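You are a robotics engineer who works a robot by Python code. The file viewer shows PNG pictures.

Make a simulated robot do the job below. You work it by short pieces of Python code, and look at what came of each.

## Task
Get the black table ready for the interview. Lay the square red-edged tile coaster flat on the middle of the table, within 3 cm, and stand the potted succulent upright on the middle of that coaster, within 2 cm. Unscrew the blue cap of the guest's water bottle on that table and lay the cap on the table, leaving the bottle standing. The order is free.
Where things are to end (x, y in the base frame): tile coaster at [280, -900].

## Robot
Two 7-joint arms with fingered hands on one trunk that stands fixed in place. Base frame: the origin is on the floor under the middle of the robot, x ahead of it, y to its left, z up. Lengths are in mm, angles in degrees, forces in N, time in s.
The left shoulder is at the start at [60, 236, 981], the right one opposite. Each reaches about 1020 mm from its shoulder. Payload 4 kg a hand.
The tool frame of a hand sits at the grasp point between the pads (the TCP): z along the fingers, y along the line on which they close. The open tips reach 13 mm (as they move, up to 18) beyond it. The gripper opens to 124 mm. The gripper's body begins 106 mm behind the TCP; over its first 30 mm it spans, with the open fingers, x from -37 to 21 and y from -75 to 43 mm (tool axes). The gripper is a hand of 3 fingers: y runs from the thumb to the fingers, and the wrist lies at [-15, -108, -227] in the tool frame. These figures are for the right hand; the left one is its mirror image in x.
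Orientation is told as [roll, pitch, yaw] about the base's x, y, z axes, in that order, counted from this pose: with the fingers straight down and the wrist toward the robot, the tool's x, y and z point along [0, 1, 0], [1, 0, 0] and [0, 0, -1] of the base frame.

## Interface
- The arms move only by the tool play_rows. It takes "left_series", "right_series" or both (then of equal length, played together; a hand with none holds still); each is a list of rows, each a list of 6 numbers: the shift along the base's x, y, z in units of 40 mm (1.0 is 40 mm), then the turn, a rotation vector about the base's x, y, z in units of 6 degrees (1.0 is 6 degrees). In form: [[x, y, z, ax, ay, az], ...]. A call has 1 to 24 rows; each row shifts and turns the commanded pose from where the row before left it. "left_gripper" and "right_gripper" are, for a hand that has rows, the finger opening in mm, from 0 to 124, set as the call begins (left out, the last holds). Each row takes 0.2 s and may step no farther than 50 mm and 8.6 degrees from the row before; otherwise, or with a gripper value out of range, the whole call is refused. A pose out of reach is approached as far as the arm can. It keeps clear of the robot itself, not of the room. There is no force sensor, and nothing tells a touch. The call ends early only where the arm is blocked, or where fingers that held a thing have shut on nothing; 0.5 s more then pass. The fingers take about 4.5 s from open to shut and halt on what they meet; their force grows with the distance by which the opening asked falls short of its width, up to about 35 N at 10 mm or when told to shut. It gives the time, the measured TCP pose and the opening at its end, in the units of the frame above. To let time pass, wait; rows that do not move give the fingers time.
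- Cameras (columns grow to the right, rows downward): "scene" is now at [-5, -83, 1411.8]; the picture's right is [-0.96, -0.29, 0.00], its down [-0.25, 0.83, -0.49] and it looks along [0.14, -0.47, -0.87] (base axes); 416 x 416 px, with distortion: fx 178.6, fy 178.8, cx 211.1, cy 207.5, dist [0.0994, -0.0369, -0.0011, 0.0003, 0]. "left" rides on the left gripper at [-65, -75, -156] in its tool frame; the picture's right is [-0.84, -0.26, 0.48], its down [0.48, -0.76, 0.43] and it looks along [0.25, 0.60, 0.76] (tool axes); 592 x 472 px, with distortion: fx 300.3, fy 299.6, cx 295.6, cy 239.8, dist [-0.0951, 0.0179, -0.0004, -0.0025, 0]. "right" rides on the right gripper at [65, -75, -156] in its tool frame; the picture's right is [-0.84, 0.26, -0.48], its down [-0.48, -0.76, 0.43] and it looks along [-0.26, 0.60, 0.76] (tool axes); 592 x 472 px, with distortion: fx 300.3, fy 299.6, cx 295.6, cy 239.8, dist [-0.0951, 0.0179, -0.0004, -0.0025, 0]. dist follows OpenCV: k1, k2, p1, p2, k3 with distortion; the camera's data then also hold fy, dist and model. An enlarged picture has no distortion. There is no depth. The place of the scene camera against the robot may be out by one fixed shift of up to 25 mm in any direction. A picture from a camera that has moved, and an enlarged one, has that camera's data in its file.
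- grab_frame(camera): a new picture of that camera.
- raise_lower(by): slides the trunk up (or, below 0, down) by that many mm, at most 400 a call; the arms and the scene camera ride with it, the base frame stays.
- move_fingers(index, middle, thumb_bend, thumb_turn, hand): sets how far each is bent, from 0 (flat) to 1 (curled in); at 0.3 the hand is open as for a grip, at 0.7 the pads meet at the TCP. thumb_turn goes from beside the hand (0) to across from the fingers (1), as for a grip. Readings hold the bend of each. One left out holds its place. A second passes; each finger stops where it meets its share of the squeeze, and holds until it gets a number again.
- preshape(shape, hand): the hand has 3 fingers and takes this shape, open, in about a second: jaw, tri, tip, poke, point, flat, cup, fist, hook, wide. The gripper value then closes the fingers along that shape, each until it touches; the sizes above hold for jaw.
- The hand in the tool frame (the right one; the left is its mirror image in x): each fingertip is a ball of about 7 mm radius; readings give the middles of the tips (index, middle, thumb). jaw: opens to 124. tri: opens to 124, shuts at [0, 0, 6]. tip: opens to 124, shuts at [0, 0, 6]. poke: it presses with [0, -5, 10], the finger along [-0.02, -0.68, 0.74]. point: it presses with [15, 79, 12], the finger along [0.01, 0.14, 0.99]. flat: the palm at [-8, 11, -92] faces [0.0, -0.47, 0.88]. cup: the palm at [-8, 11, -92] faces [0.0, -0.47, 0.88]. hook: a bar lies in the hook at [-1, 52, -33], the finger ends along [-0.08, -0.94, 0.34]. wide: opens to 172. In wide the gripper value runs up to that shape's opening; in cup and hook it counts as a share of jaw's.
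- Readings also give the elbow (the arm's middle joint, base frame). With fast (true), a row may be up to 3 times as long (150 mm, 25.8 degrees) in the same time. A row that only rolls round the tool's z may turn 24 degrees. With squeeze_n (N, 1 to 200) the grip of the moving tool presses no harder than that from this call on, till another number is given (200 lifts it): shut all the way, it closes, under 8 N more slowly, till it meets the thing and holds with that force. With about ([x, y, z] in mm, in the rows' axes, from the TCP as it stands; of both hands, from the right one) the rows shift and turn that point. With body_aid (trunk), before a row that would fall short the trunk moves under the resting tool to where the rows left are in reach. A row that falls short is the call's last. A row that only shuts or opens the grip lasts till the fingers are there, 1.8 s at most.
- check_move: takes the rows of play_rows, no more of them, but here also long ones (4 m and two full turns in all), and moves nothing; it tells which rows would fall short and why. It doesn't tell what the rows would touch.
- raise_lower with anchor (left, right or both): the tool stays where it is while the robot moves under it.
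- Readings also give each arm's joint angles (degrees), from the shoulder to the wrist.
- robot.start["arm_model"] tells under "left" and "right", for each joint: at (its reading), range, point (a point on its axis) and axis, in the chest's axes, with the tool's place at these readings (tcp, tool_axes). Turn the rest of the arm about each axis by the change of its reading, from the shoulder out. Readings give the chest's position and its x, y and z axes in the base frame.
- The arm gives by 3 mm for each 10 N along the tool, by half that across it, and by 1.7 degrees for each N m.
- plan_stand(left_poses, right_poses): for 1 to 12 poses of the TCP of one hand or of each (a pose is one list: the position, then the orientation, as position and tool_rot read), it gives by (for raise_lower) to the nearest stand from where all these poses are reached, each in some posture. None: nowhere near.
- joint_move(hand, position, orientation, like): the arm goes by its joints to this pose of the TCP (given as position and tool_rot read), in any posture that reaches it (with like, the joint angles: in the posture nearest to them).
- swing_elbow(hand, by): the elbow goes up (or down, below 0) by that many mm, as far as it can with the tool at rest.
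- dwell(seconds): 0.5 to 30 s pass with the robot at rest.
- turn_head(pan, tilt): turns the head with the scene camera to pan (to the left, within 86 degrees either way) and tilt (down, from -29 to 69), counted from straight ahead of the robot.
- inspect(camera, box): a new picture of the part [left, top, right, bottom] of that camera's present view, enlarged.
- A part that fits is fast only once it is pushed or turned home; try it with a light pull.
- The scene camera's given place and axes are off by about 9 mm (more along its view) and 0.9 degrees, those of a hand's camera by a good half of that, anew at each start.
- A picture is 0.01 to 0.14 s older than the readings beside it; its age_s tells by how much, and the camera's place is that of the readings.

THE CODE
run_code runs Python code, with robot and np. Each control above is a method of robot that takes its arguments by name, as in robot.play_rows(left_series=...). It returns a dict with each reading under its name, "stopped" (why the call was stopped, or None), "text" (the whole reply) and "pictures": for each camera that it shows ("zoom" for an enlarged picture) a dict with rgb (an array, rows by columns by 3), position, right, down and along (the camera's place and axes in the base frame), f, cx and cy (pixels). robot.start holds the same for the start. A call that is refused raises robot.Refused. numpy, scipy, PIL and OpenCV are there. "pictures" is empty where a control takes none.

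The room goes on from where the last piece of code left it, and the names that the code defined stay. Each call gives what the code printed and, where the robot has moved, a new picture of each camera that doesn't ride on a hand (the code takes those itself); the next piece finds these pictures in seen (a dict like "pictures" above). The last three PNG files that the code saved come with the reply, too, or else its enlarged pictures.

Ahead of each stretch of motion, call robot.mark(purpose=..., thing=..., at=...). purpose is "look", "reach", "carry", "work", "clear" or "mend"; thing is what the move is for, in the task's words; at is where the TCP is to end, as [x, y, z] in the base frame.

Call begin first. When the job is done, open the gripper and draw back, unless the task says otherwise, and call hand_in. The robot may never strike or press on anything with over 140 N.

Request:
begin()

```text
The code runs in /workdir/runs/start0.
time_s: 0.0
left_position: [509.9, -104.9, 1111.8]
left_tool_rot: [0.2, 0.0, -0.1]
left_opening: 123.9
left_shape: jaw
left_bend: [0.3, 0.3, 0.3, 0.98]
left_fingertips: [[-8.4, 68.7, 5.3], [8.6, 68.5, 5.5], [-0.4, -69.3, 1.9]]
left_joint angles: [-48.9, 23.4, 3.1, 91.9, -47.7, 62.8, 67.0]
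left_elbow: [186.4, 215.5, 1358.7]
right_position: [69.2, -686.8, 1153.2]
right_tool_rot: [0.0, 0.0, 0.0]
right_opening: 123.7
right_shape: jaw
right_bend: [0.3, 0.3, 0.3, 0.98]
right_fingertips: [[7.6, 69.0, 4.6], [-8.9, 68.9, 5.4], [0.4, -68.8, 1.7]]
right_joint angles: [41.1, -18.2, -45.7, 84.8, 23.3, 87.7, -91.1]
right_elbow: [-32.9, -325.9, 1359.4]
trunk travel left (down, up): [-344.0, 246.0]
chest position: [0.4, -0.7, 980.3]
chest axes: [[1.0, 0.0, -0.0004], [0.0, 1.0, 0.0013], [0.0004, -0.0013, 1.0]]
head pan, tilt: [-73.4, 60.4]
at 0 s; pictures: scene
```

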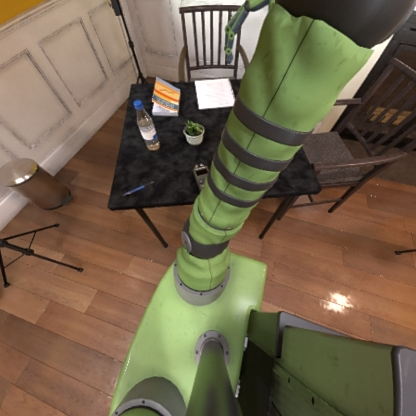

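```python
from PIL import Image
import json
def save(p,name,scale=1):
    im=Image.fromarray(p['rgb'])
    if scale!=1: im=im.resize((int(im.width*scale),int(im.height*scale)),Image.LANCZOS)
    im.save(name)
s=robot.start
print({k:v for k,v in s.items() if k not in('pictures','text')})
p=s['pictures']['scene']; print({k:v for k,v in p.items() if k!='rgb'})
z=robot.inspect(camera='scene',box=[100,60,260,220]); z0=z['pictures']['zoom']; print({k:v for k,v in z0.items() if k!='rgb'}, z0['rgb'].shape)
save(z0,'z0.png')
r0=robot.grab_frame(camera='right')['pictures']['right']; save(r0,'r0.png',1.5)
l0=robot.grab_frame(camera='left')['pictures']['left']; save(l0,'l0.png',1.5)
print({k:v for k,v in r0.items() if k!='rgb'})
```

```text
{'stopped': None, 'time_s': 0.0, 'left_position': [509.9, -104.9, 1111.8], 'left_tool_rot': [0.2, 0.0, -0.1], 'left_opening': 123.9, 'left_shape': 'jaw', 'left_bend': [0.3, 0.3, 0.3, 0.98], 'left_fingertips': [[-8.4, 68.7, 5.3], [8.6, 68.5, 5.5], [-0.4, -69.3, 1.9]], 'left_joint angles': [-48.9, 23.4, 3.1, 91.9, -47.7, 62.8, 67.0], 'left_elbow': [186.4, 215.5, 1358.7], 'right_position': [69.2, -686.8, 1153.2], 'right_tool_rot': [0.0, 0.0, 0.0], 'right_opening': 123.7, 'right_shape': 'jaw', 'right_bend': [0.3, 0.3, 0.3, 0.98], 'right_fingertips': [[7.6, 69.0, 4.6], [-8.9, 68.9, 5.4], [0.4, -68.8, 1.7]], 'right_joint angles': [41.1, -18.2, -45.7, 84.8, 23.3, 87.7, -91.1], 'right_elbow': [-32.9, -325.9, 1359.4], 'trunk travel left (down, up)': [-344.0, 246.0], 'chest position': [0.4, -0.7, 980.3], 'chest axes': [[1.0, 0.0, -0.0004], [0.0, 1.0, 0.0013], [0.0004, -0.0013, 1.0]], 'head pan, tilt': [-73.4, 60.4], 'arm_model': {'left': {'at': [-48.9, 23.4, 3.08, 91.9, -47.7, 62.79, 66.98], 'range': [[-129.0, 129.0], [-84.0, 118.0], [-147.0, 147.0], [2.0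, 147.0], [-164.0, 164.0], [-115.0, 115.0], [-172.0, 172.0]], 'point': [[59.6, 177.6, -161.6], [59.6, 236.8, 0.0], [90.7, 241.0, 115.1], [185.3, 218.5, 378.8], [262.0, 121.5, 398.2], [401.6, -85.3, 359.2], [443.8, -85.4, 303.3]], 'axis': [[-0.0004, 0.3441, 0.939], [0.7537, 0.6172, -0.2258], [-0.2606, -0.0348, -0.9648], [0.785, 0.5741, -0.2327], [-0.553, 0.8187, 0.1543], [0.7348, 0.392, 0.5536], [-0.6022, 0.0013, 0.7984]], 'slides': [False, False, False, False, False, False, False], 'tcp': [509.3, -100.7, 132.5], 'tool_axes': [[0.0, 1.0, -0.0016], [1.0, 0.0, 0.0004], [0.0004, -0.0016, -1.0]]}, 'right': {'at': [41.09, -18.17, -45.67, 84.83, 23.31, 87.73, -91.06], 'range': [[-129.0, 129.0], [-84.0, 118.0], [-147.0, 147.0], [2.0, 147.0], [-164.0, 164.0], [-115.0, 115.0], [-172.0, 172.0]], 'point': [[59.6, -175.5, -161.1], [59.6, -234.4, 0.6], [31.5, -250.1, 115.5], [-32.9, -325.8, 378.4], [-41.1, -446.2, 411.6], [-38.8, -698.5, 401.2], [3.3, -698.6, 345.3]], 'axis': [[0.0004, 0.3417, -0.9398], [0.6571, 0.7083, 0.2578], [-0.2355, -0.132, 0.9629], [0.9714, -0.001, 0.2374], [0.009, -0.9991, -0.0412], [0.7983, -0.0176, 0.6021], [0.6021, -0.0012, -0.7984]], 'slides': [False, False, False, False, False, False, False], 'tcp': [68.9, -683.8, 174.5], 'tool_axes': [[0.0, 1.0, -0.0016], [1.0, 0.0, 0.0004], [0.0004, -0.0016, -1.0]]}}}
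{'position': array([  -5. ,  -83. , 1411.8]), 'right': array([-9.582e-01, -2.860e-01,  1.000e-04]), 'down': array([-0.249 ,  0.8342, -0.4921]), 'along': array([ 0.1407, -0.4716, -0.8705]), 'f': 178.6, 'cx': 211.1, 'cy': 207.5, 'fy': 178.8, 'dist': array([ 0.0994, -0.0369, -0.0011,  0.0003,  0.    ]), 'model': 'radial', 'age_s': 0.116}
{'position': array([  -5. ,  -83. , 1411.8]), 'right': array([-9.582e-01, -2.860e-01,  1.000e-04]), 'down': array([-0.249 ,  0.8342, -0.4921]), 'along': array([ 0.1407, -0.4716, -0.8705]), 'f': 475.3, 'cx': 286.7, 'cy': 377.7, 'age_s': 0.116} (416, 416, 3)
{'position': array([  -3.9, -621.4, 1309.1]), 'right': array([ 0.2557, -0.838 ,  0.482 ]), 'down': array([-0.7608, -0.4822, -0.4344]), 'along': array([ 0.5965, -0.2556, -0.7609]), 'f': 300.3, 'cx': 295.6, 'cy': 239.8, 'fy': 299.6, 'dist': array([-0.0951,  0.0179, -0.0004, -0.0025,  0.    ]), 'model': 'radial', 'age_s': 0.101}
at 0 s; pictures: z0.png, r0.png, l0.png
```

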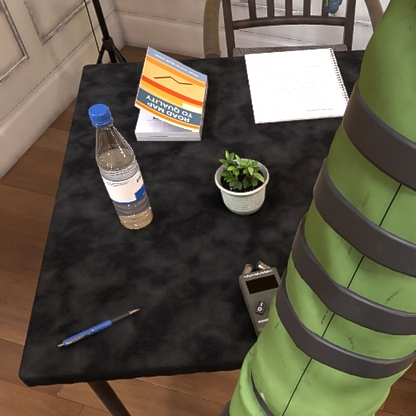

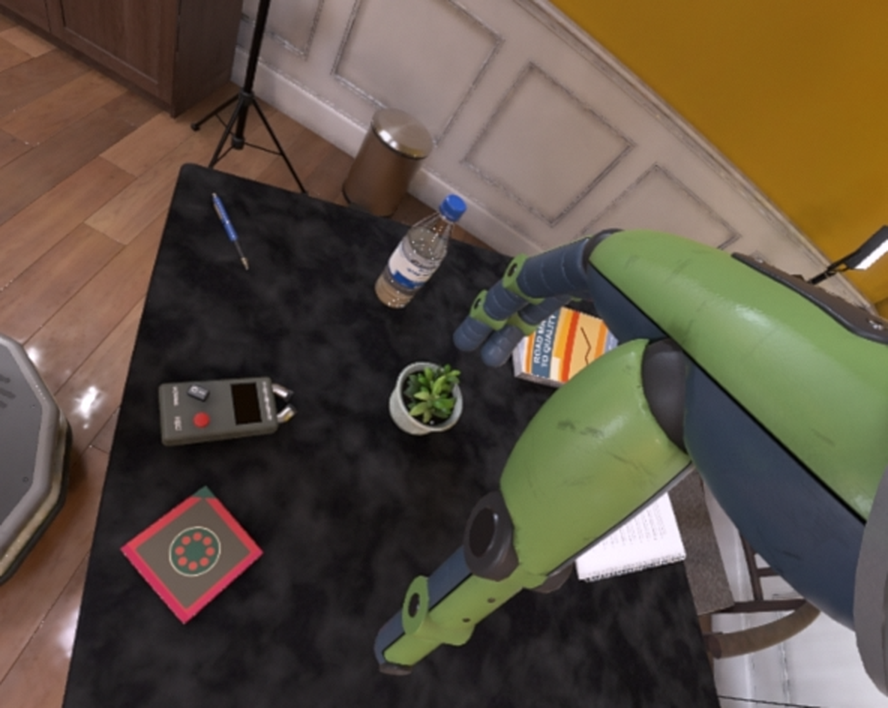

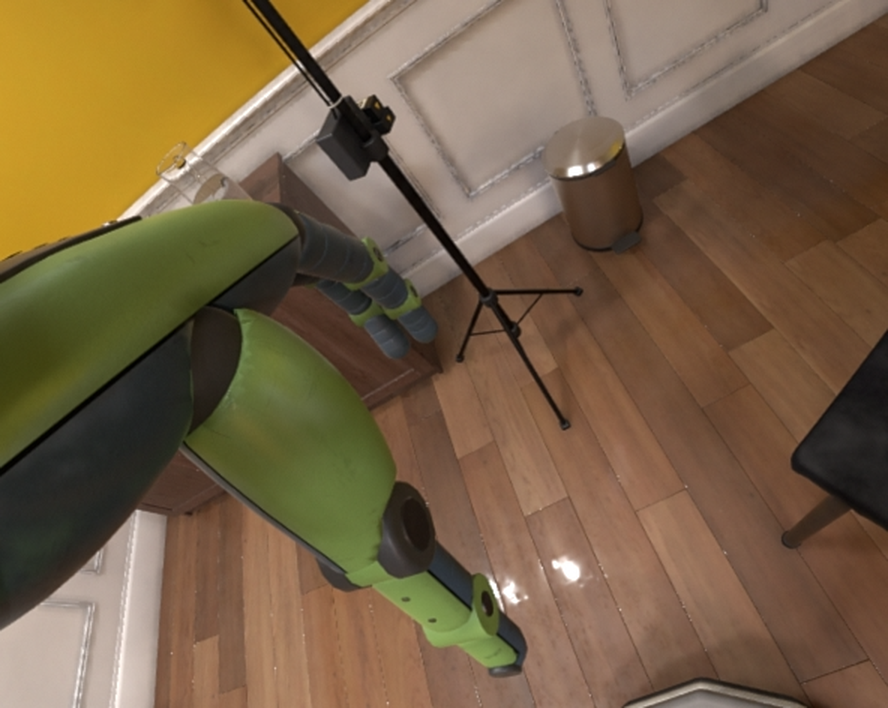

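```python
import cv2
def ray(p,u,v):
    fy=p.get('fy',p['f'])
    if 'dist' in p and p.get('dist') is not None:
        K=np.array([[p['f'],0,p['cx']],[0,fy,p['cy']],[0,0,1]])
        x,y=cv2.undistortPointsIter(np.array([[[u,v]]],float),K,np.array(p['dist'],float),None,None,(3,100,1e-9))[0,0]
    else: x,y=(u-p['cx'])/p['f'],(v-p['cy'])/fy
    d=np.array(p['right'])*x+np.array(p['down'])*y+np.array(p['along'])
    return np.array(p['position'],float),d/np.linalg.norm(d)
def onz(p,u,v,z):
    o,d=ray(p,u,v); return o+d*(z-o[2])/d[2]
def tri(*obs):
    A=np.zeros((3,3));b=np.zeros(3);rs=[]
    for p,u,v in obs:
        o,d=ray(p,u,v);M=np.eye(3)-np.outer(d,d);A+=M;b+=M@o;rs.append((o,M))
    X=np.linalg.solve(A,b)
    return X.round(1),[round(float(np.linalg.norm(M@(X-o))),1) for o,M in rs]
def proj(p,X):
    X=np.atleast_2d(np.array(X,float))-np.array(p['position'])
    c=np.stack([X@p['right'],X@p['down'],X@p['along']],1)
    fy=p.get('fy',p['f'])
    K=np.array([[p['f'],0,p['cx']],[0,fy,p['cy']],[0,0,1]])
    d=np.array(p['dist'],float) if p.get('dist') is not None else np.zeros(5)
    return cv2.projectPoints(c,np.zeros(3),np.zeros(3),K,d)[0][:,0]
def zoom(cam,box,name,scale=2):
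    z=robot.inspect(camera=cam,box=box)['pictures']['zoom']; save(z,name,scale); print(name,z['rgb'].shape); return z
zc=zoom('right',[70,300,190,420],'a.png')
zp=zoom('right',[243,225,323,305],'b.png')
zb=zoom('right',[232,118,332,218],'c.png')
```

```text
a.png (476, 592, 3)
b.png (476, 592, 3)
c.png (476, 592, 3)
at 0 s; pictures: a.png, b.png, c.png
```

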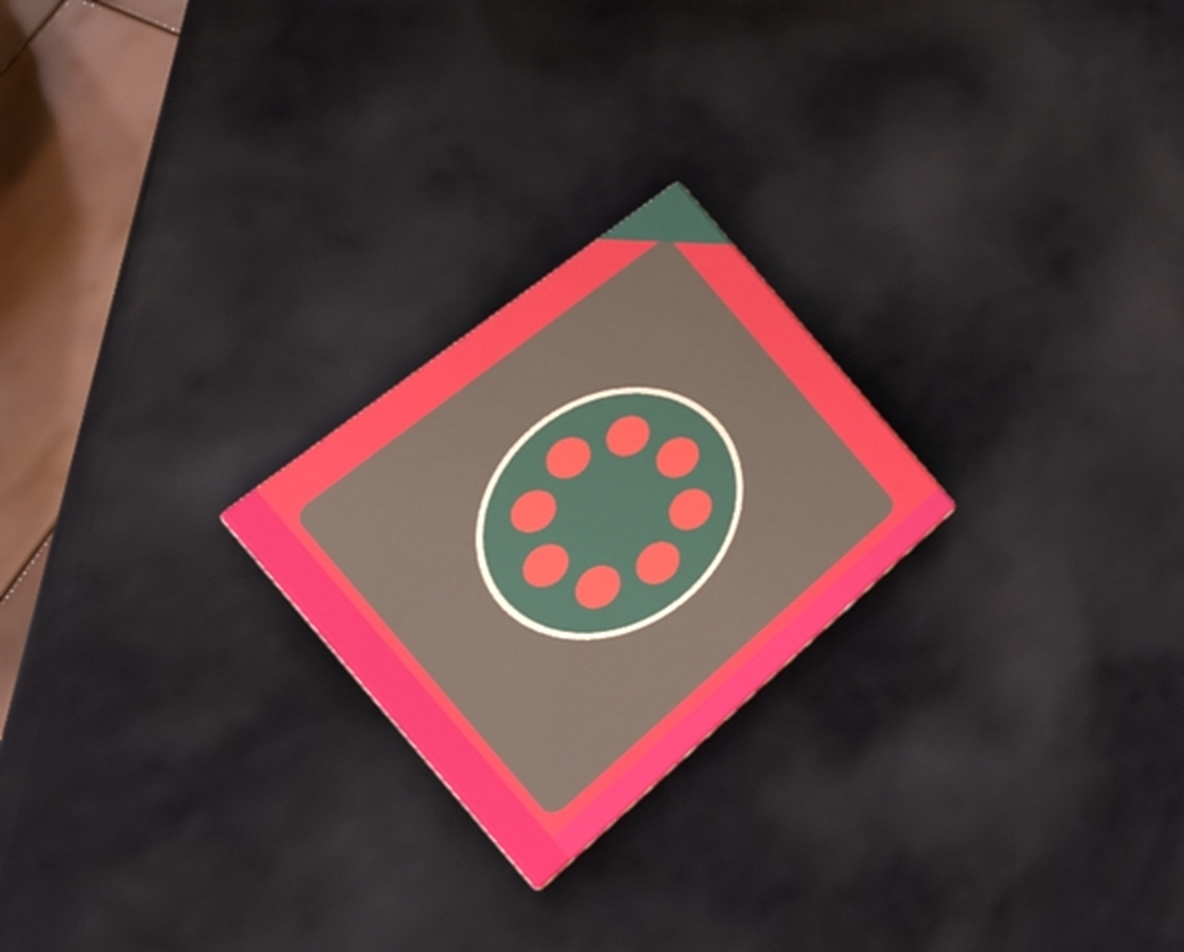

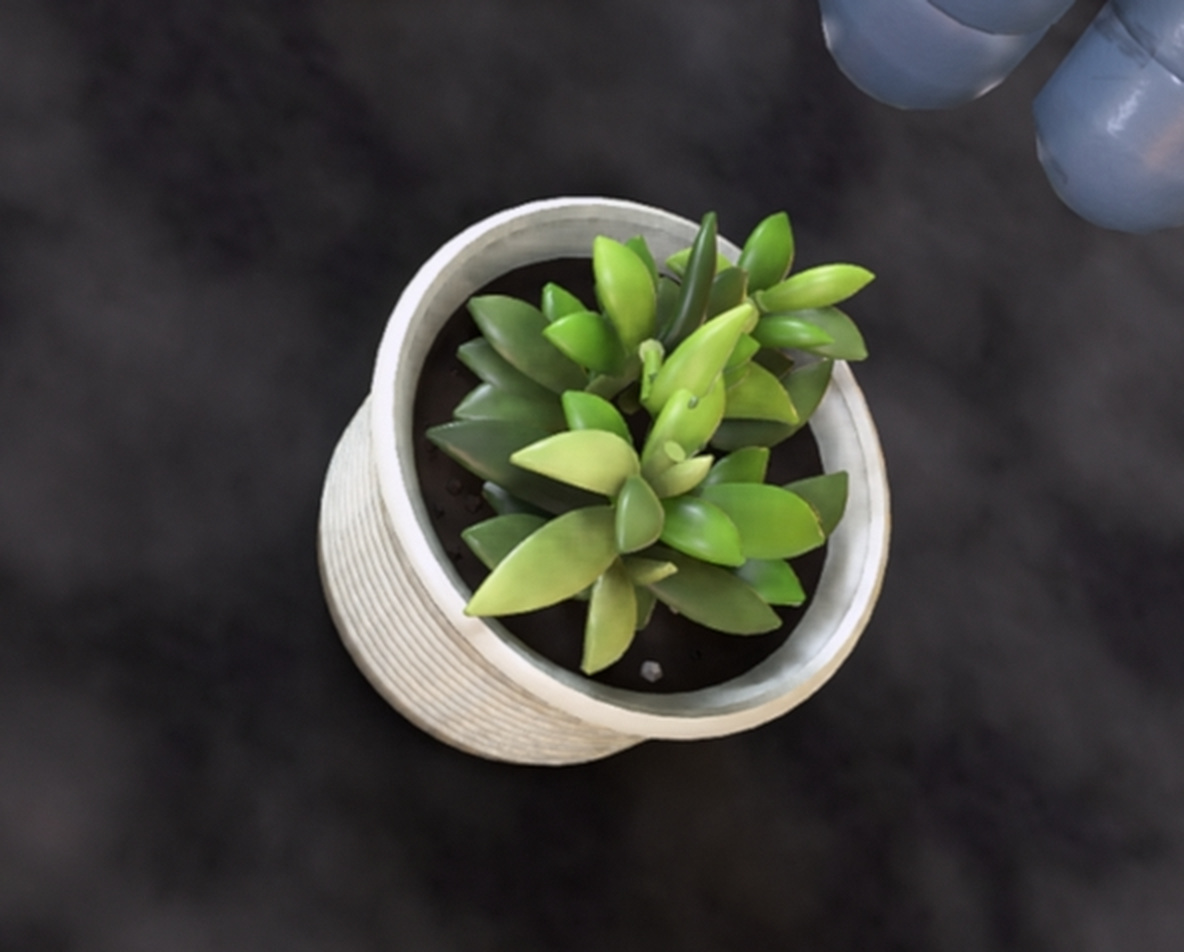

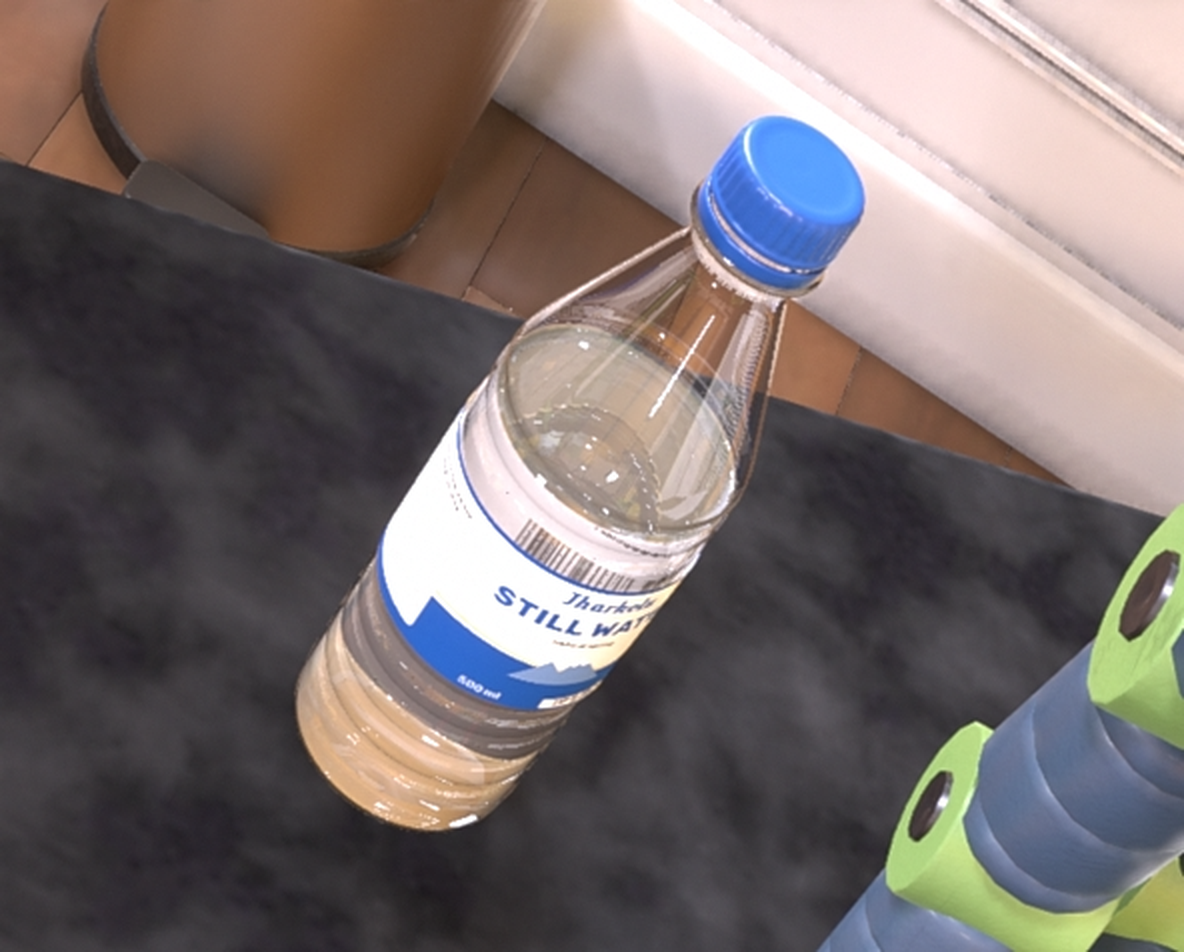

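```python
sp=zoom('scene',[170,110,218,158],'a.png')
sb=zoom('scene',[116,94,180,158],'b.png')
sr=zoom('scene',[104,130,214,240],'c.png')
```

```text
a.png (416, 416, 3)
b.png (416, 416, 3)
c.png (416, 416, 3)
at 0 s; pictures: a.png, b.png, c.png
```

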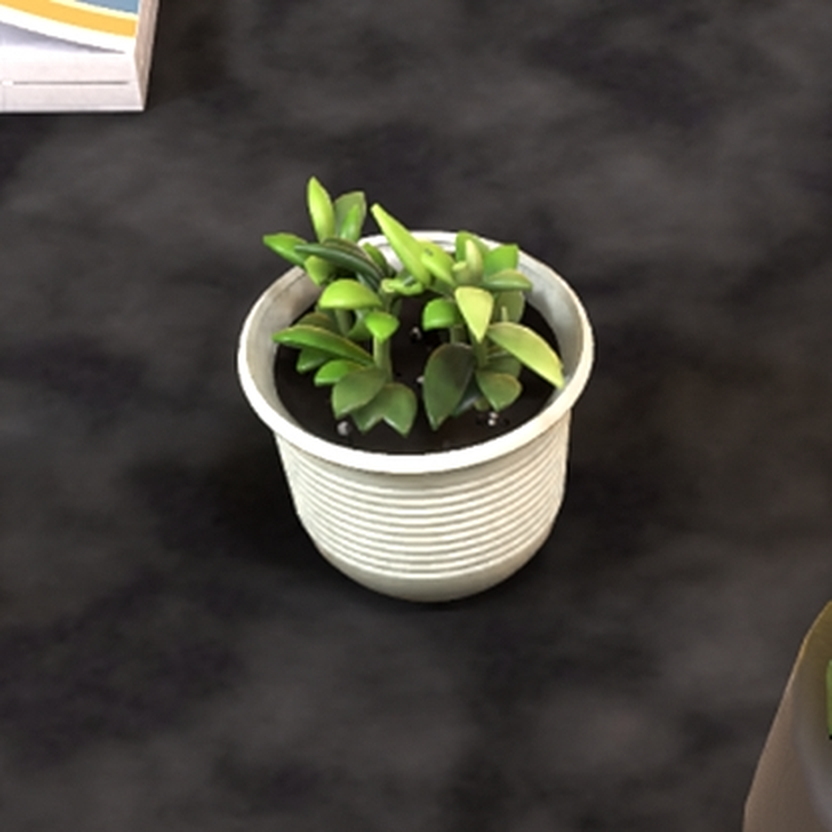

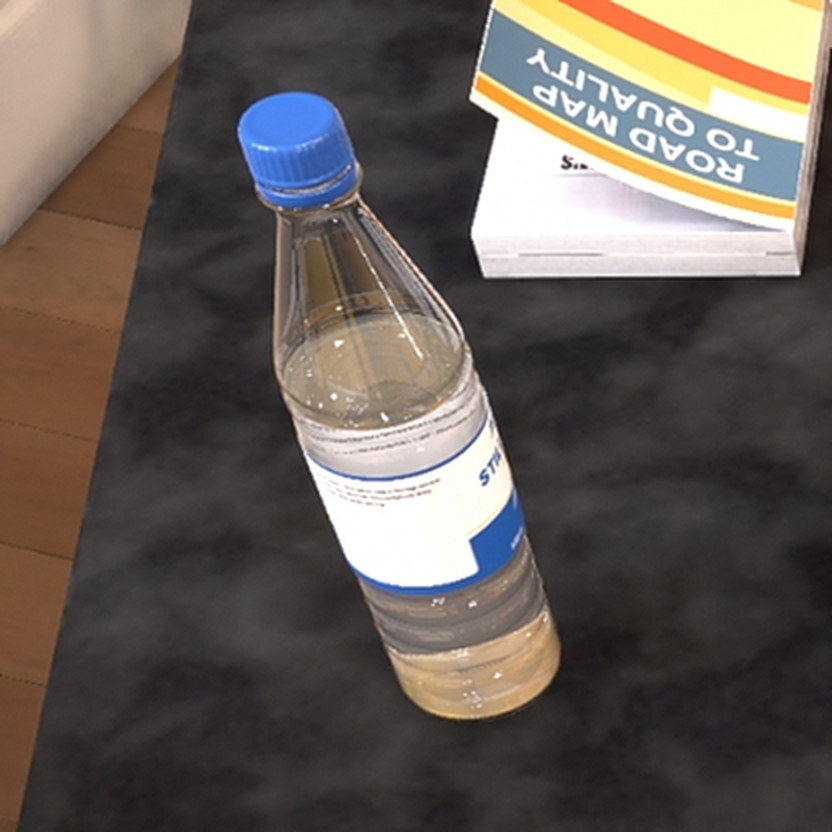

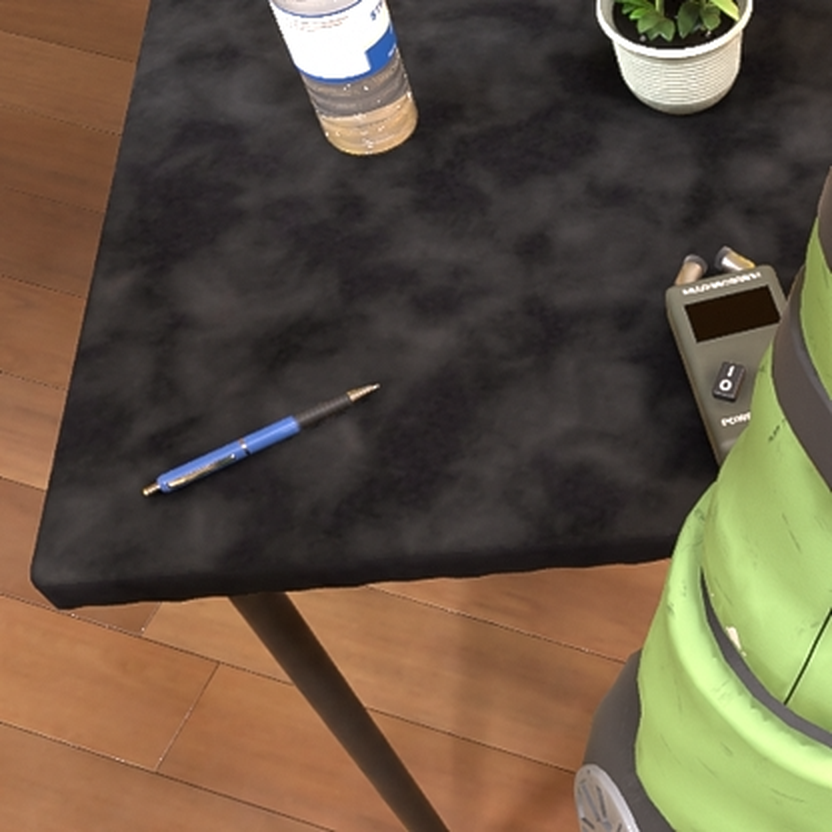

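```python
zpen=zoom('right',[110,100,200,190],'a.png')
zrec=zoom('right',[100,220,210,330],'b.png')
print('cap top',tri((zb,805/2,167/2),(sb,288/2,120/2)))
print('pot rim c',tri((zp,630/2,467/2),(sp,415/2,347/2)))
print('pen tip',tri((r0,248/1.5,270/1.5),(sr,380/2,385/2)))
print('pen end',tri((r0,213/1.5,193/1.5),(sr,144/2,492/2)))
print('corner',tri((r0,183/1.5,163/1.5),(sr,35/2,585/2)))
print('corner',tri((r0,183/1.5,163/1.5),(sr,35/2,585/2),(l0,792/1.5,458/1.5)))
```

```text
a.png (476, 592, 3)
b.png (476, 592, 3)
cap top (array([ 472.6, -681.6,  985. ]), [1.1, 1.1])
pot rim c (array([ 291.2, -774. ,  842.9]), [5.9, 5.9])
pen tip (array([ 381.1, -491.4,  767.6]), [4.4, 4.4])
pen end (array([ 473.8, -384. ,  767.2]), [2.5, 2.5])
corner (array([ 505.7, -316.7,  757.4]), [1.3, 1.3])
corner (array([ 516.7, -311.5,  745.5]), [1.7, 9.6, 8.5])
at 0 s; pictures: a.png, b.png
```

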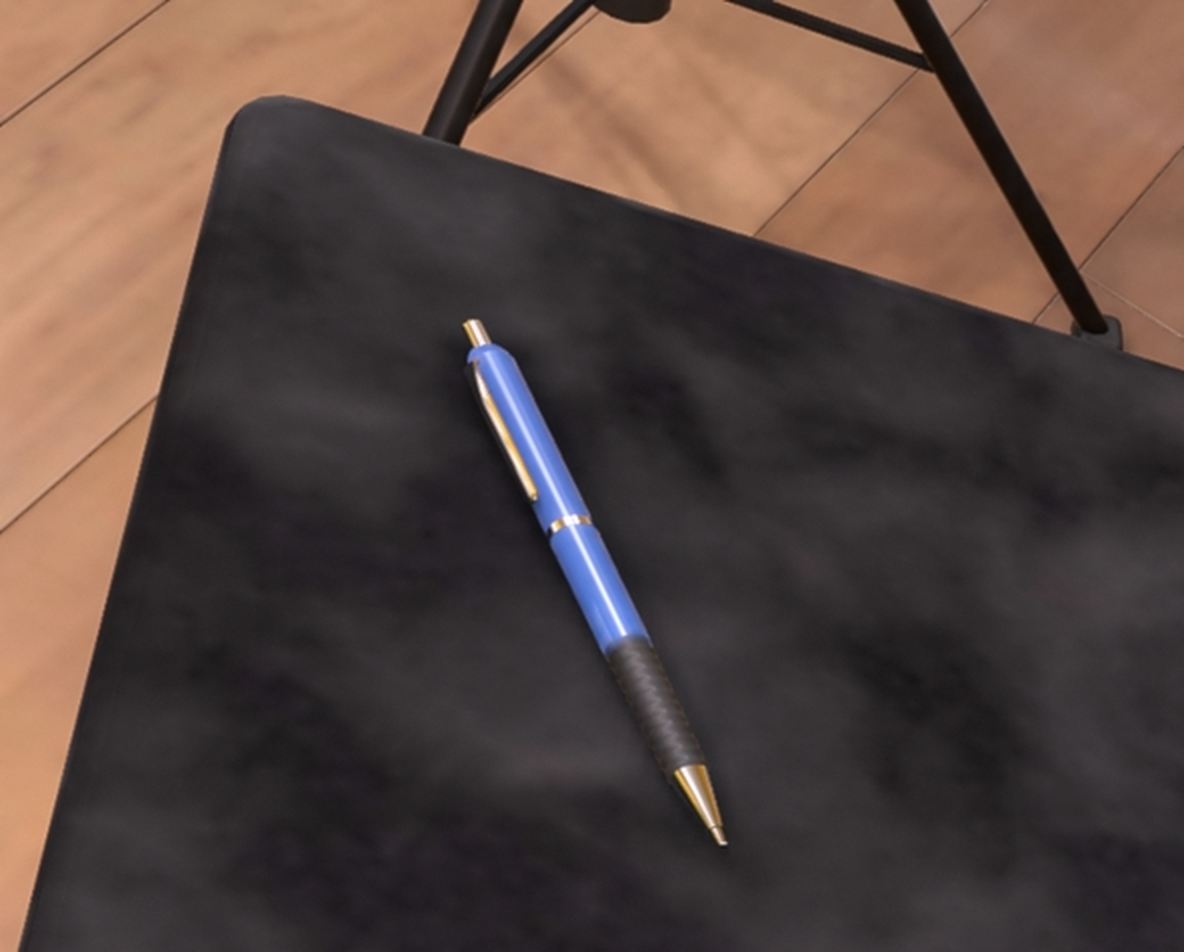

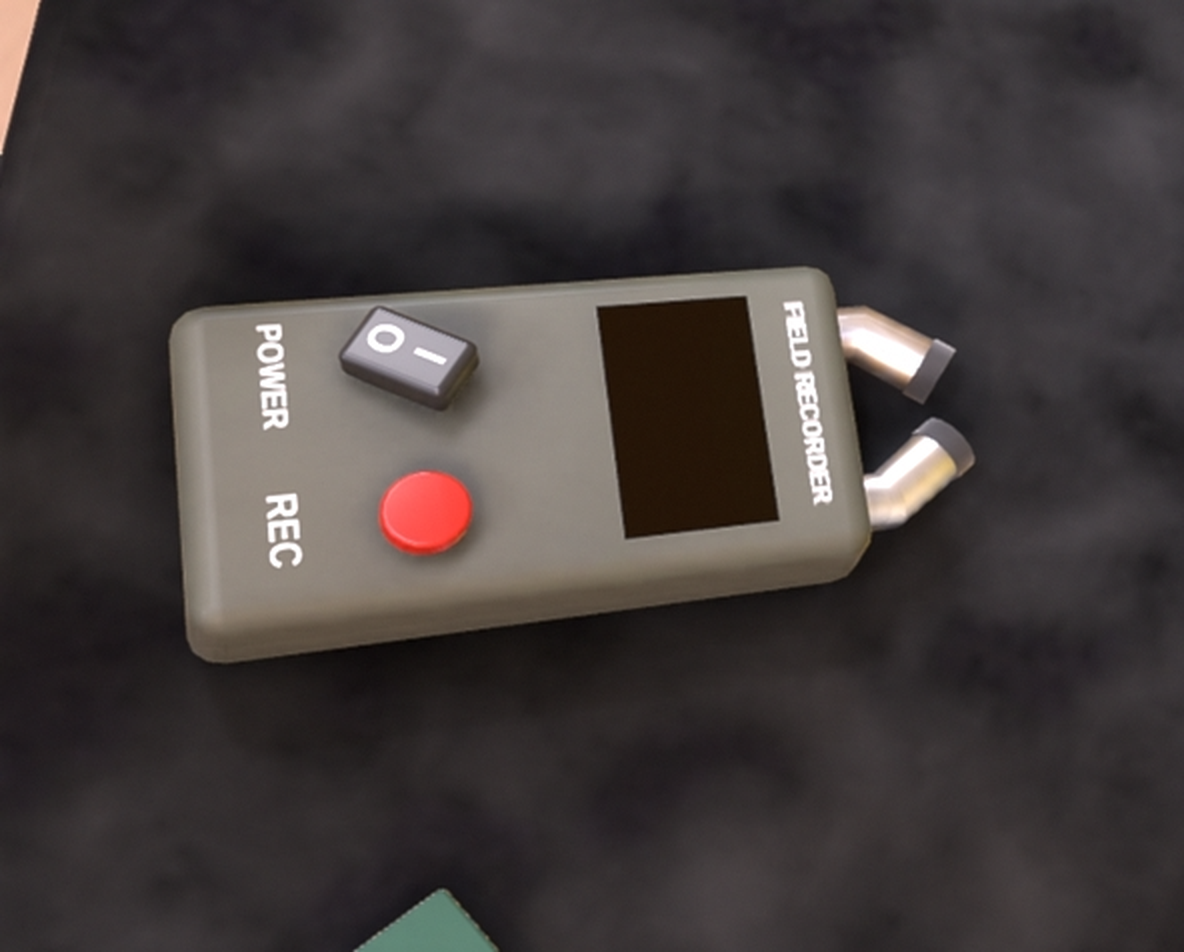

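```python
print('pen tip',tri((zpen,724/2,845/2),(sr,380/2,385/2)))
print('pen end',tri((zpen,470/2,321/2),(sr,144/2,492/2)))
print('disp',tri((zrec,598/2,307/2),(sr,697/2,342/2)),tri((zrec,747/2,296/2),(sr,684/2,305/2)),tri((zrec,779/2,519/2),(sr,768/2,285/2)))
print('O',tri((zrec,385/2,338/2),(sr,726/2,385/2)))
for Z in (750,760,770):
    C=[onz(zc,u/2,v/2,Z) for u,v in [(678,181),(940,490),(567,857),(258,488)]]
    C=np.array(C);print(Z,C.round(1),[np.linalg.norm(C[i]-C[i-1]).round(1) for i in range(4)], C.mean(0), onz(zc,611/2,511/2,Z))
    B=np.array([onz(zc,u/2,v/2,Z-10) for u,v in [(956,507),(538,890),(220,517)]]);print(B.round(1))
Z=757
for n,(u,v) in dict(c1=(108,208),c2=(133,83),c3=(320,190)).items(): print(n,onz(p,u,v,Z))
for n,(u,v) in dict(e1=(183,163),e2=(65,700),e3=(510,258),e4=(716,700),e5=(686,560),book1=(514,374),book2=(560,385),note1=(580,580),note2=(686,560),rec1=(160,385),rec2=(165,445),rec3=(278,432),rec4=(296,400),bot=(395,290)).items(): print(n,onz(r0,u/1.5,v/1.5,Z).round(0))
for n,(u,v) in dict(b1=(137,140),b2=(201,140),b3=(208,80),n1=(255,123),n2=(343,117),n3=(333,48),n4=(245,54),t=(84,65),t2=(20,380)).items(): print(n,onz(z0,u,v,Z).round(0))
```

```text
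pen tip (array([ 381.5, -491.5,  767.7]), [4.8, 4.8])
pen end (array([ 474.7, -384.6,  765.9]), [2.4, 2.4])
disp (array([ 208.3, -559.3,  789.7]), [7.5, 7.5]) (array([ 224.3, -582.7,  791.1]), [7.5, 7.5]) (array([ 182.4, -611.2,  791.6]), [8.6, 8.6])
O (array([ 181.3, -530.8,  794.4]), [7.7, 7.7])
750 [[ 111.6 -592.   750. ]
 [  72.7 -676.4  750. ]
 [ -11.9 -642.5  750. ]
 [  28.8 -554.4  750. ]] [np.float64(90.9), np.float64(93.0), np.float64(91.2), np.float64(97.0)] [  50.29000822 -616.323112    750.        ] [  46.35851412 -616.02001826  750.        ]
[[  72.  -682.5  740. ]
 [ -18.6 -640.9  740. ]
 [  22.5 -550.3  740. ]]
760 [[ 109.5 -592.5  760. ]
 [  71.4 -675.5  760. ]
 [ -11.8 -642.1  760. ]
 [  28.2 -555.6  760. ]] [np.float64(89.3), np.float64(91.3), np.float64(89.6), np.float64(95.3)] [  49.3207718  -616.41391665  760.        ] [  45.45959596 -616.11624401  760.        ]
[[  70.7 -681.4  750. ]
 [ -18.3 -640.6  750. ]
 [  22.1 -551.6  750. ]]
770 [[ 107.5 -593.   770. ]
 [  70.  -674.5  770. ]
 [ -11.6 -641.7  770. ]
 [  27.6 -556.8  770. ]] [np.float64(87.7), np.float64(89.7), np.float64(87.9), np.float64(93.6)] [  48.35153538 -616.5047213   770.        ] [  44.56067781 -616.21246976  770.        ]
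[[  69.4 -680.3  760. ]
 [ -18.  -640.3  760. ]
 [  21.6 -552.8  760. ]]
c1 [ 504.40767805 -314.50681425  757.        ]
c2 [  844.51224946 -1173.25264832   757.        ]
c3 [-324.57020785 -654.78943668  757.        ]
e1 [ 508. -316.  757.]
e2 [-103. -580.  757.]
e3 [ 752. -875.  757.]
e4 [   89. -1460.   757.]
e5 [  304. -1387.   757.]
book1 [ 480. -940.  757.]
book2 [  515. -1041.   757.]
note1 [  190. -1130.   757.]
note2 [  304. -1387.   757.]
rec1 [ 190. -490.  757.]
rec2 [ 131. -533.  757.]
rec3 [ 202. -634.  757.]
rec4 [ 251. -634.  757.]
bot [ 505. -688.  757.]
b1 [ 590. -921.  757.]
b2 [ 454. -961.  757.]
b3 [  525. -1185.   757.]
n1 [  360. -1054.   757.]
n2 [  174. -1133.   757.]
n3 [  267. -1417.   757.]
n4 [  477. -1324.   757.]
t [  849. -1159.   757.]
t2 [ 503. -313.  757.]
at 0 s; pictures: none, as the robot has not moved
```

```python
from scipy.spatial.transform import Rotation as Rot, Slerp
from scipy.optimize import least_squares
R0=np.array([[0,1,0],[1,0,0],[0,0,-1]],float).T
def Rm(rpy): return Rot.from_euler('xyz',rpy,degrees=True).as_matrix()@R0
def rpy(R): return Rot.from_matrix(R@R0.T).as_euler('xyz',degrees=True)
AM=s['arm_model']
def fk(hand,q,chest=np.array([0.4,-0.7,980.3])):
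    m=AM[hand];R=np.eye(3);t=np.zeros(3);pts=[]
    for i in range(7):
        a=np.array(m['axis'][i]);a=a/np.linalg.norm(a);P=np.array(m['point'][i])
        pts.append(R@P+t+chest)
        Ri=Rot.from_rotvec(a*np.radians(q[i]-m['at'][i])).as_matrix()
        t=t+R@(P-Ri@P);R=R@Ri
    return R@np.array(m['tcp'])+t+chest,R@np.array(m['tool_axes']).T,np.array(pts)
def ik(hand,pos,R,q0,chest=np.array([0.4,-0.7,980.3]),w=0.02):
    rg=np.array(AM[hand]['range'])
    def f(q):
        P,Rq,_=fk(hand,q,chest)
        return np.r_[P-pos,Rot.from_matrix(Rq@R.T).as_rotvec()*300,w*(q-q0)]
    r=least_squares(f,np.clip(q0,rg[:,0]+.1,rg[:,1]-.1),bounds=(rg[:,0],rg[:,1]))
    return r.x,np.linalg.norm(r.fun[:6])
for pose in ([473,-682,860,-90,0,0],[473,-690,860,-90,0,0],[473,-682,860,-83,0,0],[473,-682,880,-83,0,0],[470,-670,860,-83,0,0],[465,-660,860,-83,0,0],[455,-640,860,-83,0,0]):
    print(pose,robot.plan_stand(left_poses=[pose])['text'])
print(robot.plan_stand(right_poses=[[45,-616,772,0,0,-24.5],[280,-900,772,0,0,22.5],[280,-900,772,0,0,0],[291,-774,830,0,0,0]])['text'])
for yaw in range(-180,181,30):
    print(yaw,robot.plan_stand(right_poses=[[473,-682,982,0,0,yaw]])['text'])
```

```text
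[473, -682, 860, -90, 0, 0] by: None
[473, -690, 860, -90, 0, 0] by: None
[473, -682, 860, -83, 0, 0] by: None
[473, -682, 880, -83, 0, 0] by: None
[470, -670, 860, -83, 0, 0] by: None
[465, -660, 860, -83, 0, 0] by: -100.0
[455, -640, 860, -83, 0, 0] by: -100.0
by: 0.0
-180 by: 200.0
-150 by: 200.0
-120 by: 0.0
-90 by: 0.0
-60 by: 0.0
-30 by: 0.0
0 by: 0.0
30 by: 100.0
60 by: 200.0
90 by: 200.0
120 by: 200.0
150 by: 200.0
180 by: 200.0
at 0 s; pictures: scene
```

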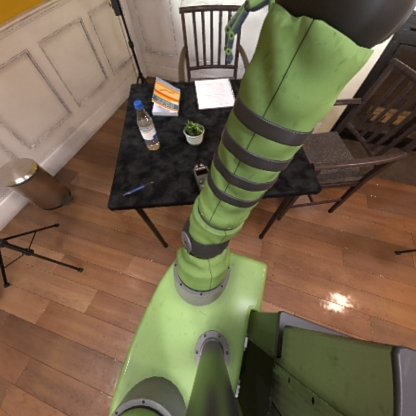

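```python
def sideR(hand,az,dip=0,roll=0):
    # tool z heading az (deg), dipping by dip; index side up
    z=np.array([np.cos(np.radians(az))*np.cos(np.radians(dip)),np.sin(np.radians(az))*np.cos(np.radians(dip)),-np.sin(np.radians(dip))])
    y=np.array([-np.sin(np.radians(az)),np.cos(np.radians(az)),0])*(1 if hand=='left' else -1)
    R=np.stack([np.cross(y,z),y,z],1)
    return R@Rot.from_euler('z',roll,degrees=True).as_matrix()
for az in (-105,-100,-95,-90,-85,-80,-75):
    out=[]
    for dip in (-10,-4,0,4,10,20):
        best=None
        for d in (0,5,10,15,20,30,40,60):
            P=np.array([473,-682,870])+d*np.array([-0.41,0.912,0])
            b=robot.plan_stand(left_poses=[list(P)+list(rpy(sideR('left',az,dip)))])['by']
            if b is not None: best=(d,b);break
        out.append(best)
    print(az,out)
for h in ('left','right'):
    m=AM[h];P=np.array(m['point']);print(np.linalg.norm(P[3]-P[1]),np.linalg.norm(P[5]-P[3]),np.linalg.norm(np.array(m['tcp'])-P[5]))
    for e in (2,10,20,30,40):
        q=np.array(m['at']);q[3]=e;_,_,pts=fk(h,q);print(e,np.linalg.norm(pts[5]-pts[1]))
```

```text
-105 [(40, -100.0), (40, -100.0), (40, -100.0), (40, -100.0), (40, 0.0), (40, 0.0)]
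-100 [(40, -100.0), (30, -100.0), (30, -100.0), (30, -100.0), (30, -100.0), (40, 0.0)]
-95 [(30, -100.0), (30, -100.0), (30, -100.0), (30, -100.0), (30, 0.0), (40, 0.0)]
-90 [(30, -100.0), (30, -100.0), (30, -100.0), (30, -100.0), (30, 0.0), (40, 0.0)]
-85 [(30, -200.0), (30, -100.0), (30, -100.0), (30, -100.0), (30, 0.0), (40, 0.0)]
-80 [(40, -100.0), (40, -100.0), (30, -100.0), (30, -100.0), (30, -100.0), (40, 0.0)]
-75 [(60, -100.0), (40, -100.0), (40, -100.0), (40, -100.0), (40, -100.0), (60, 0.0)]
399.53074975525976 373.4491799428672 251.45444915530922
2 770.2313634393445
10 772.8977458915195
20 770.9417792136105
30 763.1252441007546
40 749.5078401915091
399.55356336791687 373.44335581182855 251.412549408338
2 770.249832277038
10 772.9149935315199
20 770.9573960465564
30 763.1391260104557
40 749.5198967690519
at 0 s; pictures: scene
```

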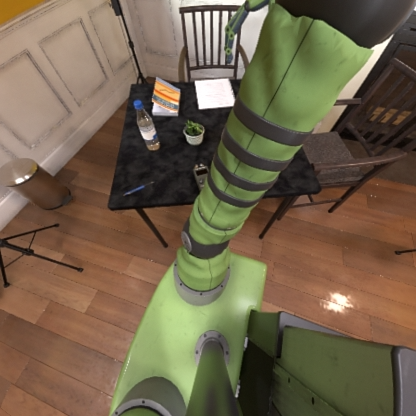

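```python
def lin_rows(P0,Ra,P1,Rb,n):
    d=(np.array(P1,float)-P0)/40/n; rv=Rot.from_matrix(Rb@Ra.T).as_rotvec(degrees=True)/6/n
    return [list(map(float,np.r_[d,rv]))]*n
PL=np.array(s['left_position']);RL=Rm(s['left_tool_rot'])
for d in (0,10,20,30):
    P=np.array([473,-682,880])+d*np.array([-0.41,0.912,0])
    Rb=sideR('left',-91,7)
    P1=P-Rb[:,2]*120+[0,0,20]
    c=robot.check_move(left_series=lin_rows(PL,RL,P1,Rb,14)+lin_rows(P1,Rb,P,Rb,8))
    print(d,c['text'])
```

```text
0 every row is in reach
left fingertips at the last pose, as now bent (base frame): [[541.0, -687.0, 888.0], [541.0, -685.0, 871.0], [403.0, -680.0, 881.0]]
10 every row is in reach
left fingertips at the last pose, as now bent (base frame): [[537.0, -678.0, 888.0], [537.0, -676.0, 871.0], [399.0, -672.0, 881.0]]
20 every row is in reach
left fingertips at the last pose, as now bent (base frame): [[533.0, -668.0, 888.0], [533.0, -666.0, 871.0], [395.0, -662.0, 881.0]]
30 every row is in reach
left fingertips at the last pose, as now bent (base frame): [[529.0, -660.0, 888.0], [529.0, -658.0, 871.0], [391.0, -654.0, 881.0]]
at 0 s; pictures: scene
```

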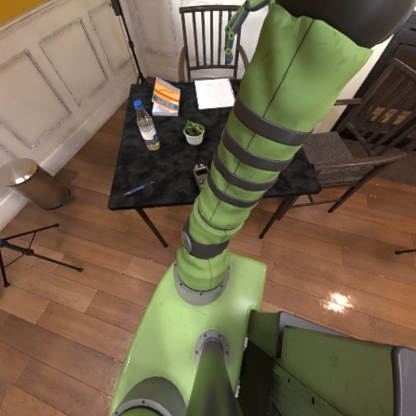

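```python
for zz in (860,880,900):
  for d in (0,-5,-10,-15,-20,-30):
    P=np.array([473,-682,zz])+d*np.array([-0.41,0.912,0])
    Rb=sideR('left',-91,7)
    P1=P-Rb[:,2]*120+[0,0,20]
    c=robot.check_move(left_series=lin_rows(PL,RL,P1,Rb,14)+lin_rows(P1,Rb,P,Rb,8))
    print(zz,d,c['text'].split('\n')[:-1])
print(c.keys())
```

```text
860 0 ['every row is in reach']
860 -5 ['every row is in reach']
860 -10 ['every row is in reach']
860 -15 ['every row is in reach']
860 -20 ['left hand would fall short: row 22 (row 22: the arm is stretched; short by 7.0 mm and 0.0 degrees; the last pose is in reach with the trunk moved by -100.0 mm; with body_aid the robot looks for a place from which the rows are in reach)']
860 -30 ['left hand would fall short: row 21, 22 (row 21: the arm is stretched; short by 3.0 mm and 0.0 degrees; no clear posture reaches the last pose from here; with body_aid the robot looks for a place from which the rows are in reach)']
880 0 ['every row is in reach']
880 -5 ['every row is in reach']
880 -10 ['every row is in reach']
880 -15 ['every row is in reach']
880 -20 ['left hand would fall short: row 22 (row 22: the arm is stretched; short by 5.0 mm and 0.0 degrees; the last pose is in reach with the trunk moved by -50.0 mm; with body_aid the robot looks for a place from which the rows are in reach)']
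880 -30 ['left hand would fall short: row 22 (row 22: the arm is stretched; short by 17.0 mm and 0.0 degrees; no clear posture reaches the last pose from here; with body_aid the robot looks for a place from which the rows are in reach)']
900 0 ['every row is in reach']
900 -5 ['every row is in reach']
900 -10 ['every row is in reach']
900 -15 ['every row is in reach']
900 -20 ['left hand would fall short: row 22 (row 22: the arm is stretched; short by 3.0 mm and 0.0 degrees; the last pose is in reach with the trunk moved by -50.0 mm; with body_aid the robot looks for a place from which the rows are in reach)']
900 -30 ['left hand would fall short: row 22 (row 22: the arm is stretched; short by 15.0 mm and 0.0 degrees; no clear posture reaches the last pose from here; with body_aid the robot looks for a place from which the rows are in reach)']
dict_keys(['stopped', 'text', 'left hand would fall short', 'left fingertips at the last pose, as now bent (base frame)', 'pictures'])
at 0 s; pictures: scene
```

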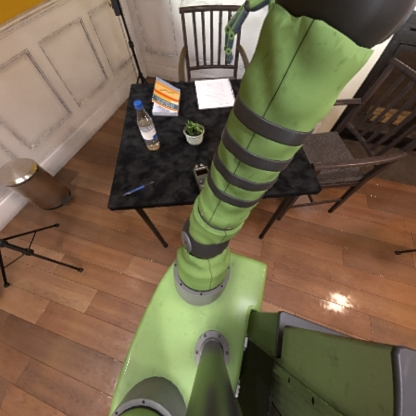

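```python
CMD={'left':[np.array(s['left_position'],float),Rm(s['left_tool_rot'])],'right':[np.array(s['right_position'],float),Rm(s['right_tool_rot'])]}
def path_rows(hand,wps,n=None,vmax=42,wmax=7.5,blend=0.0,start=None,ease=True):
    """wps: list of (P,R). smooth rows through waypoints"""
    P0,Ra=start if start is not None else CMD[hand]
    Ps=[np.array(P0,float)]+[np.array(w[0],float) for w in wps]
    Rs=[Ra]
    for w in wps: Rs.append(Rs[-1] if w[1] is None else w[1])
    L=[max(np.linalg.norm(Ps[i+1]-Ps[i])/vmax,np.degrees(Rot.from_matrix(Rs[i+1]@Rs[i].T).magnitude())/wmax,1e-6) for i in range(len(wps))]
    S=np.r_[0,np.cumsum(L)]
    def prof(n):
        w=np.ones(n)
        if ease:
            for i,f in enumerate((0.35,0.75)):
                if i<n: w[i]=min(w[i],f);w[-1-i]=min(w[-1-i],f)
        return w
    if n is None:
        n=1
        while prof(n).sum()<S[-1]: n+=1
    w=prof(n);ss=np.r_[0,np.cumsum(w)]/w.sum()*S[-1];ss[-1]=S[-1]
    sl=Slerp(S,Rot.from_matrix(Rs));Pa=np.array(Ps)
    PP=np.stack([np.interp(ss,S,Pa[:,k]) for k in range(3)],1);RR=sl(np.clip(ss,0,S[-1]))
    if blend and n>2:
        for _ in range(int(blend)):
            PP[1:-1]=0.25*PP[:-2]+0.5*PP[1:-1]+0.25*PP[2:]
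    rows=[list(map(float,np.r_[(PP[i+1]-PP[i])/40,(RR[i+1]*RR[i].inv()).as_rotvec(degrees=True)/6])) for i in range(n)]
    return rows
def apply_rows(pose,rows):
    P,R=pose[0].copy(),pose[1].copy()
    for r in rows:
        P=P+np.array(r[:3])*40;R=Rot.from_rotvec(np.array(r[3:])*6,degrees=True).as_matrix()@R
    return [P,R]
def show(r,hands=('right',)):
    print('t',r['time_s'],'stopped',r['stopped'],'chest',r.get('chest position'))
    for h in hands:
        print(h,r[h+'_position'],r[h+'_tool_rot'],'open',r[h+'_opening'],'cmd',CMD[h][0].round(1),rpy(CMD[h][1]).round(1))
        print('  tips',r[h+'_fingertips'],'bend',r[h+'_bend'],'q',r[h+'_joint angles'],'elbow',r[h+'_elbow'])
def play(left=None,right=None,lg=None,rg=None,**kw):
    global last
    a=dict(kw)
    if left is not None: a['left_series']=left
    if right is not None: a['right_series']=right
    if lg is not None: a['left_gripper']=lg
    if rg is not None: a['right_gripper']=rg
    r=robot.play_rows(**a);last=r
    hs=[]
    for h,rows in (('left',left),('right',right)):
        if rows is not None: CMD[h]=apply_rows(CMD[h],rows);hs.append(h)
    show(r,hs)
    if r['stopped']: print(r['text'])
    return r
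Z6=[0.,0.,0.,0.,0.,0.]
def grab(cam,name=None,scale=1.5):
    g=robot.grab_frame(camera=cam)['pictures'][cam]
    if name: save(g,name,scale)
    return g
rows=path_rows('right',[([45,-616,860],Rm([0,0,-24.5]))])
print(len(rows),robot.check_move(right_series=rows)['text'])
robot.mark(purpose='reach',thing='tile coaster',at=[45,-616,775])
r=play(right=rows,rg=114)
print(r['text'])
r1=grab('right','a.png',2)
```

```text
10 every row is in reach
right fingertips at the last pose, as now bent (base frame): [[111.0, -636.0, 856.0], [104.0, -652.0, 856.0], [-18.0, -586.0, 859.0]]
t 3.3 stopped None chest [0.2, -0.6, 980.1]
right [44.7, -617.6, 862.5] [0.0, 0.1, -24.2] open 114.4 cmd [  45. -616.  860.] [  0.    0.  -24.5]
  tips [[8.6, 64.5, 5.3], [-8.4, 65.5, 5.1], [-0.1, -65.1, 4.3]] bend [0.33, 0.33, 0.33, 0.98] q [36.5, -21.5, -63.3, 131.9, 36.9, 37.0, -110.6] elbow [-64.9, -318.0, 1351.0]
time_s: 3.3
left_position: [509.9, -105.1, 1112.2]
left_tool_rot: [0.2, 0.0, -0.1]
left_opening: 123.9
left_shape: jaw
left_bend: [0.3, 0.3, 0.3, 0.98]
left_fingertips: [[-8.4, 68.7, 5.3], [8.6, 68.5, 5.5], [-0.4, -69.3, 1.9]]
left_joint angles: [-48.9, 23.5, 3.1, 91.7, -47.7, 63.0, 66.9]
left_elbow: [185.8, 217.6, 1357.5]
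right_position: [44.7, -617.6, 862.5]
right_tool_rot: [0.0, 0.1, -24.2]
right_opening: 114.4
right_shape: jaw
right_bend: [0.33, 0.33, 0.33, 0.98]
right_fingertips: [[8.6, 64.5, 5.3], [-8.4, 65.5, 5.1], [-0.1, -65.1, 4.3]]
right_joint angles: [36.5, -21.5, -63.3, 131.9, 36.9, 37.0, -110.6]
right_elbow: [-64.9, -318.0, 1351.0]
right joints allow a turn about the tool's z of: [60.0, -180.0]
trunk travel left (down, up): [-344.0, 246.0]
chest position: [0.2, -0.6, 980.1]
chest axes: [[1.0, 0.0, -0.0003], [0.0, 1.0, 0.0011], [0.0003, -0.0011, 1.0]]
head pan, tilt: [-73.4, 60.4]
at 3 s; pictures: scene, a.png
```

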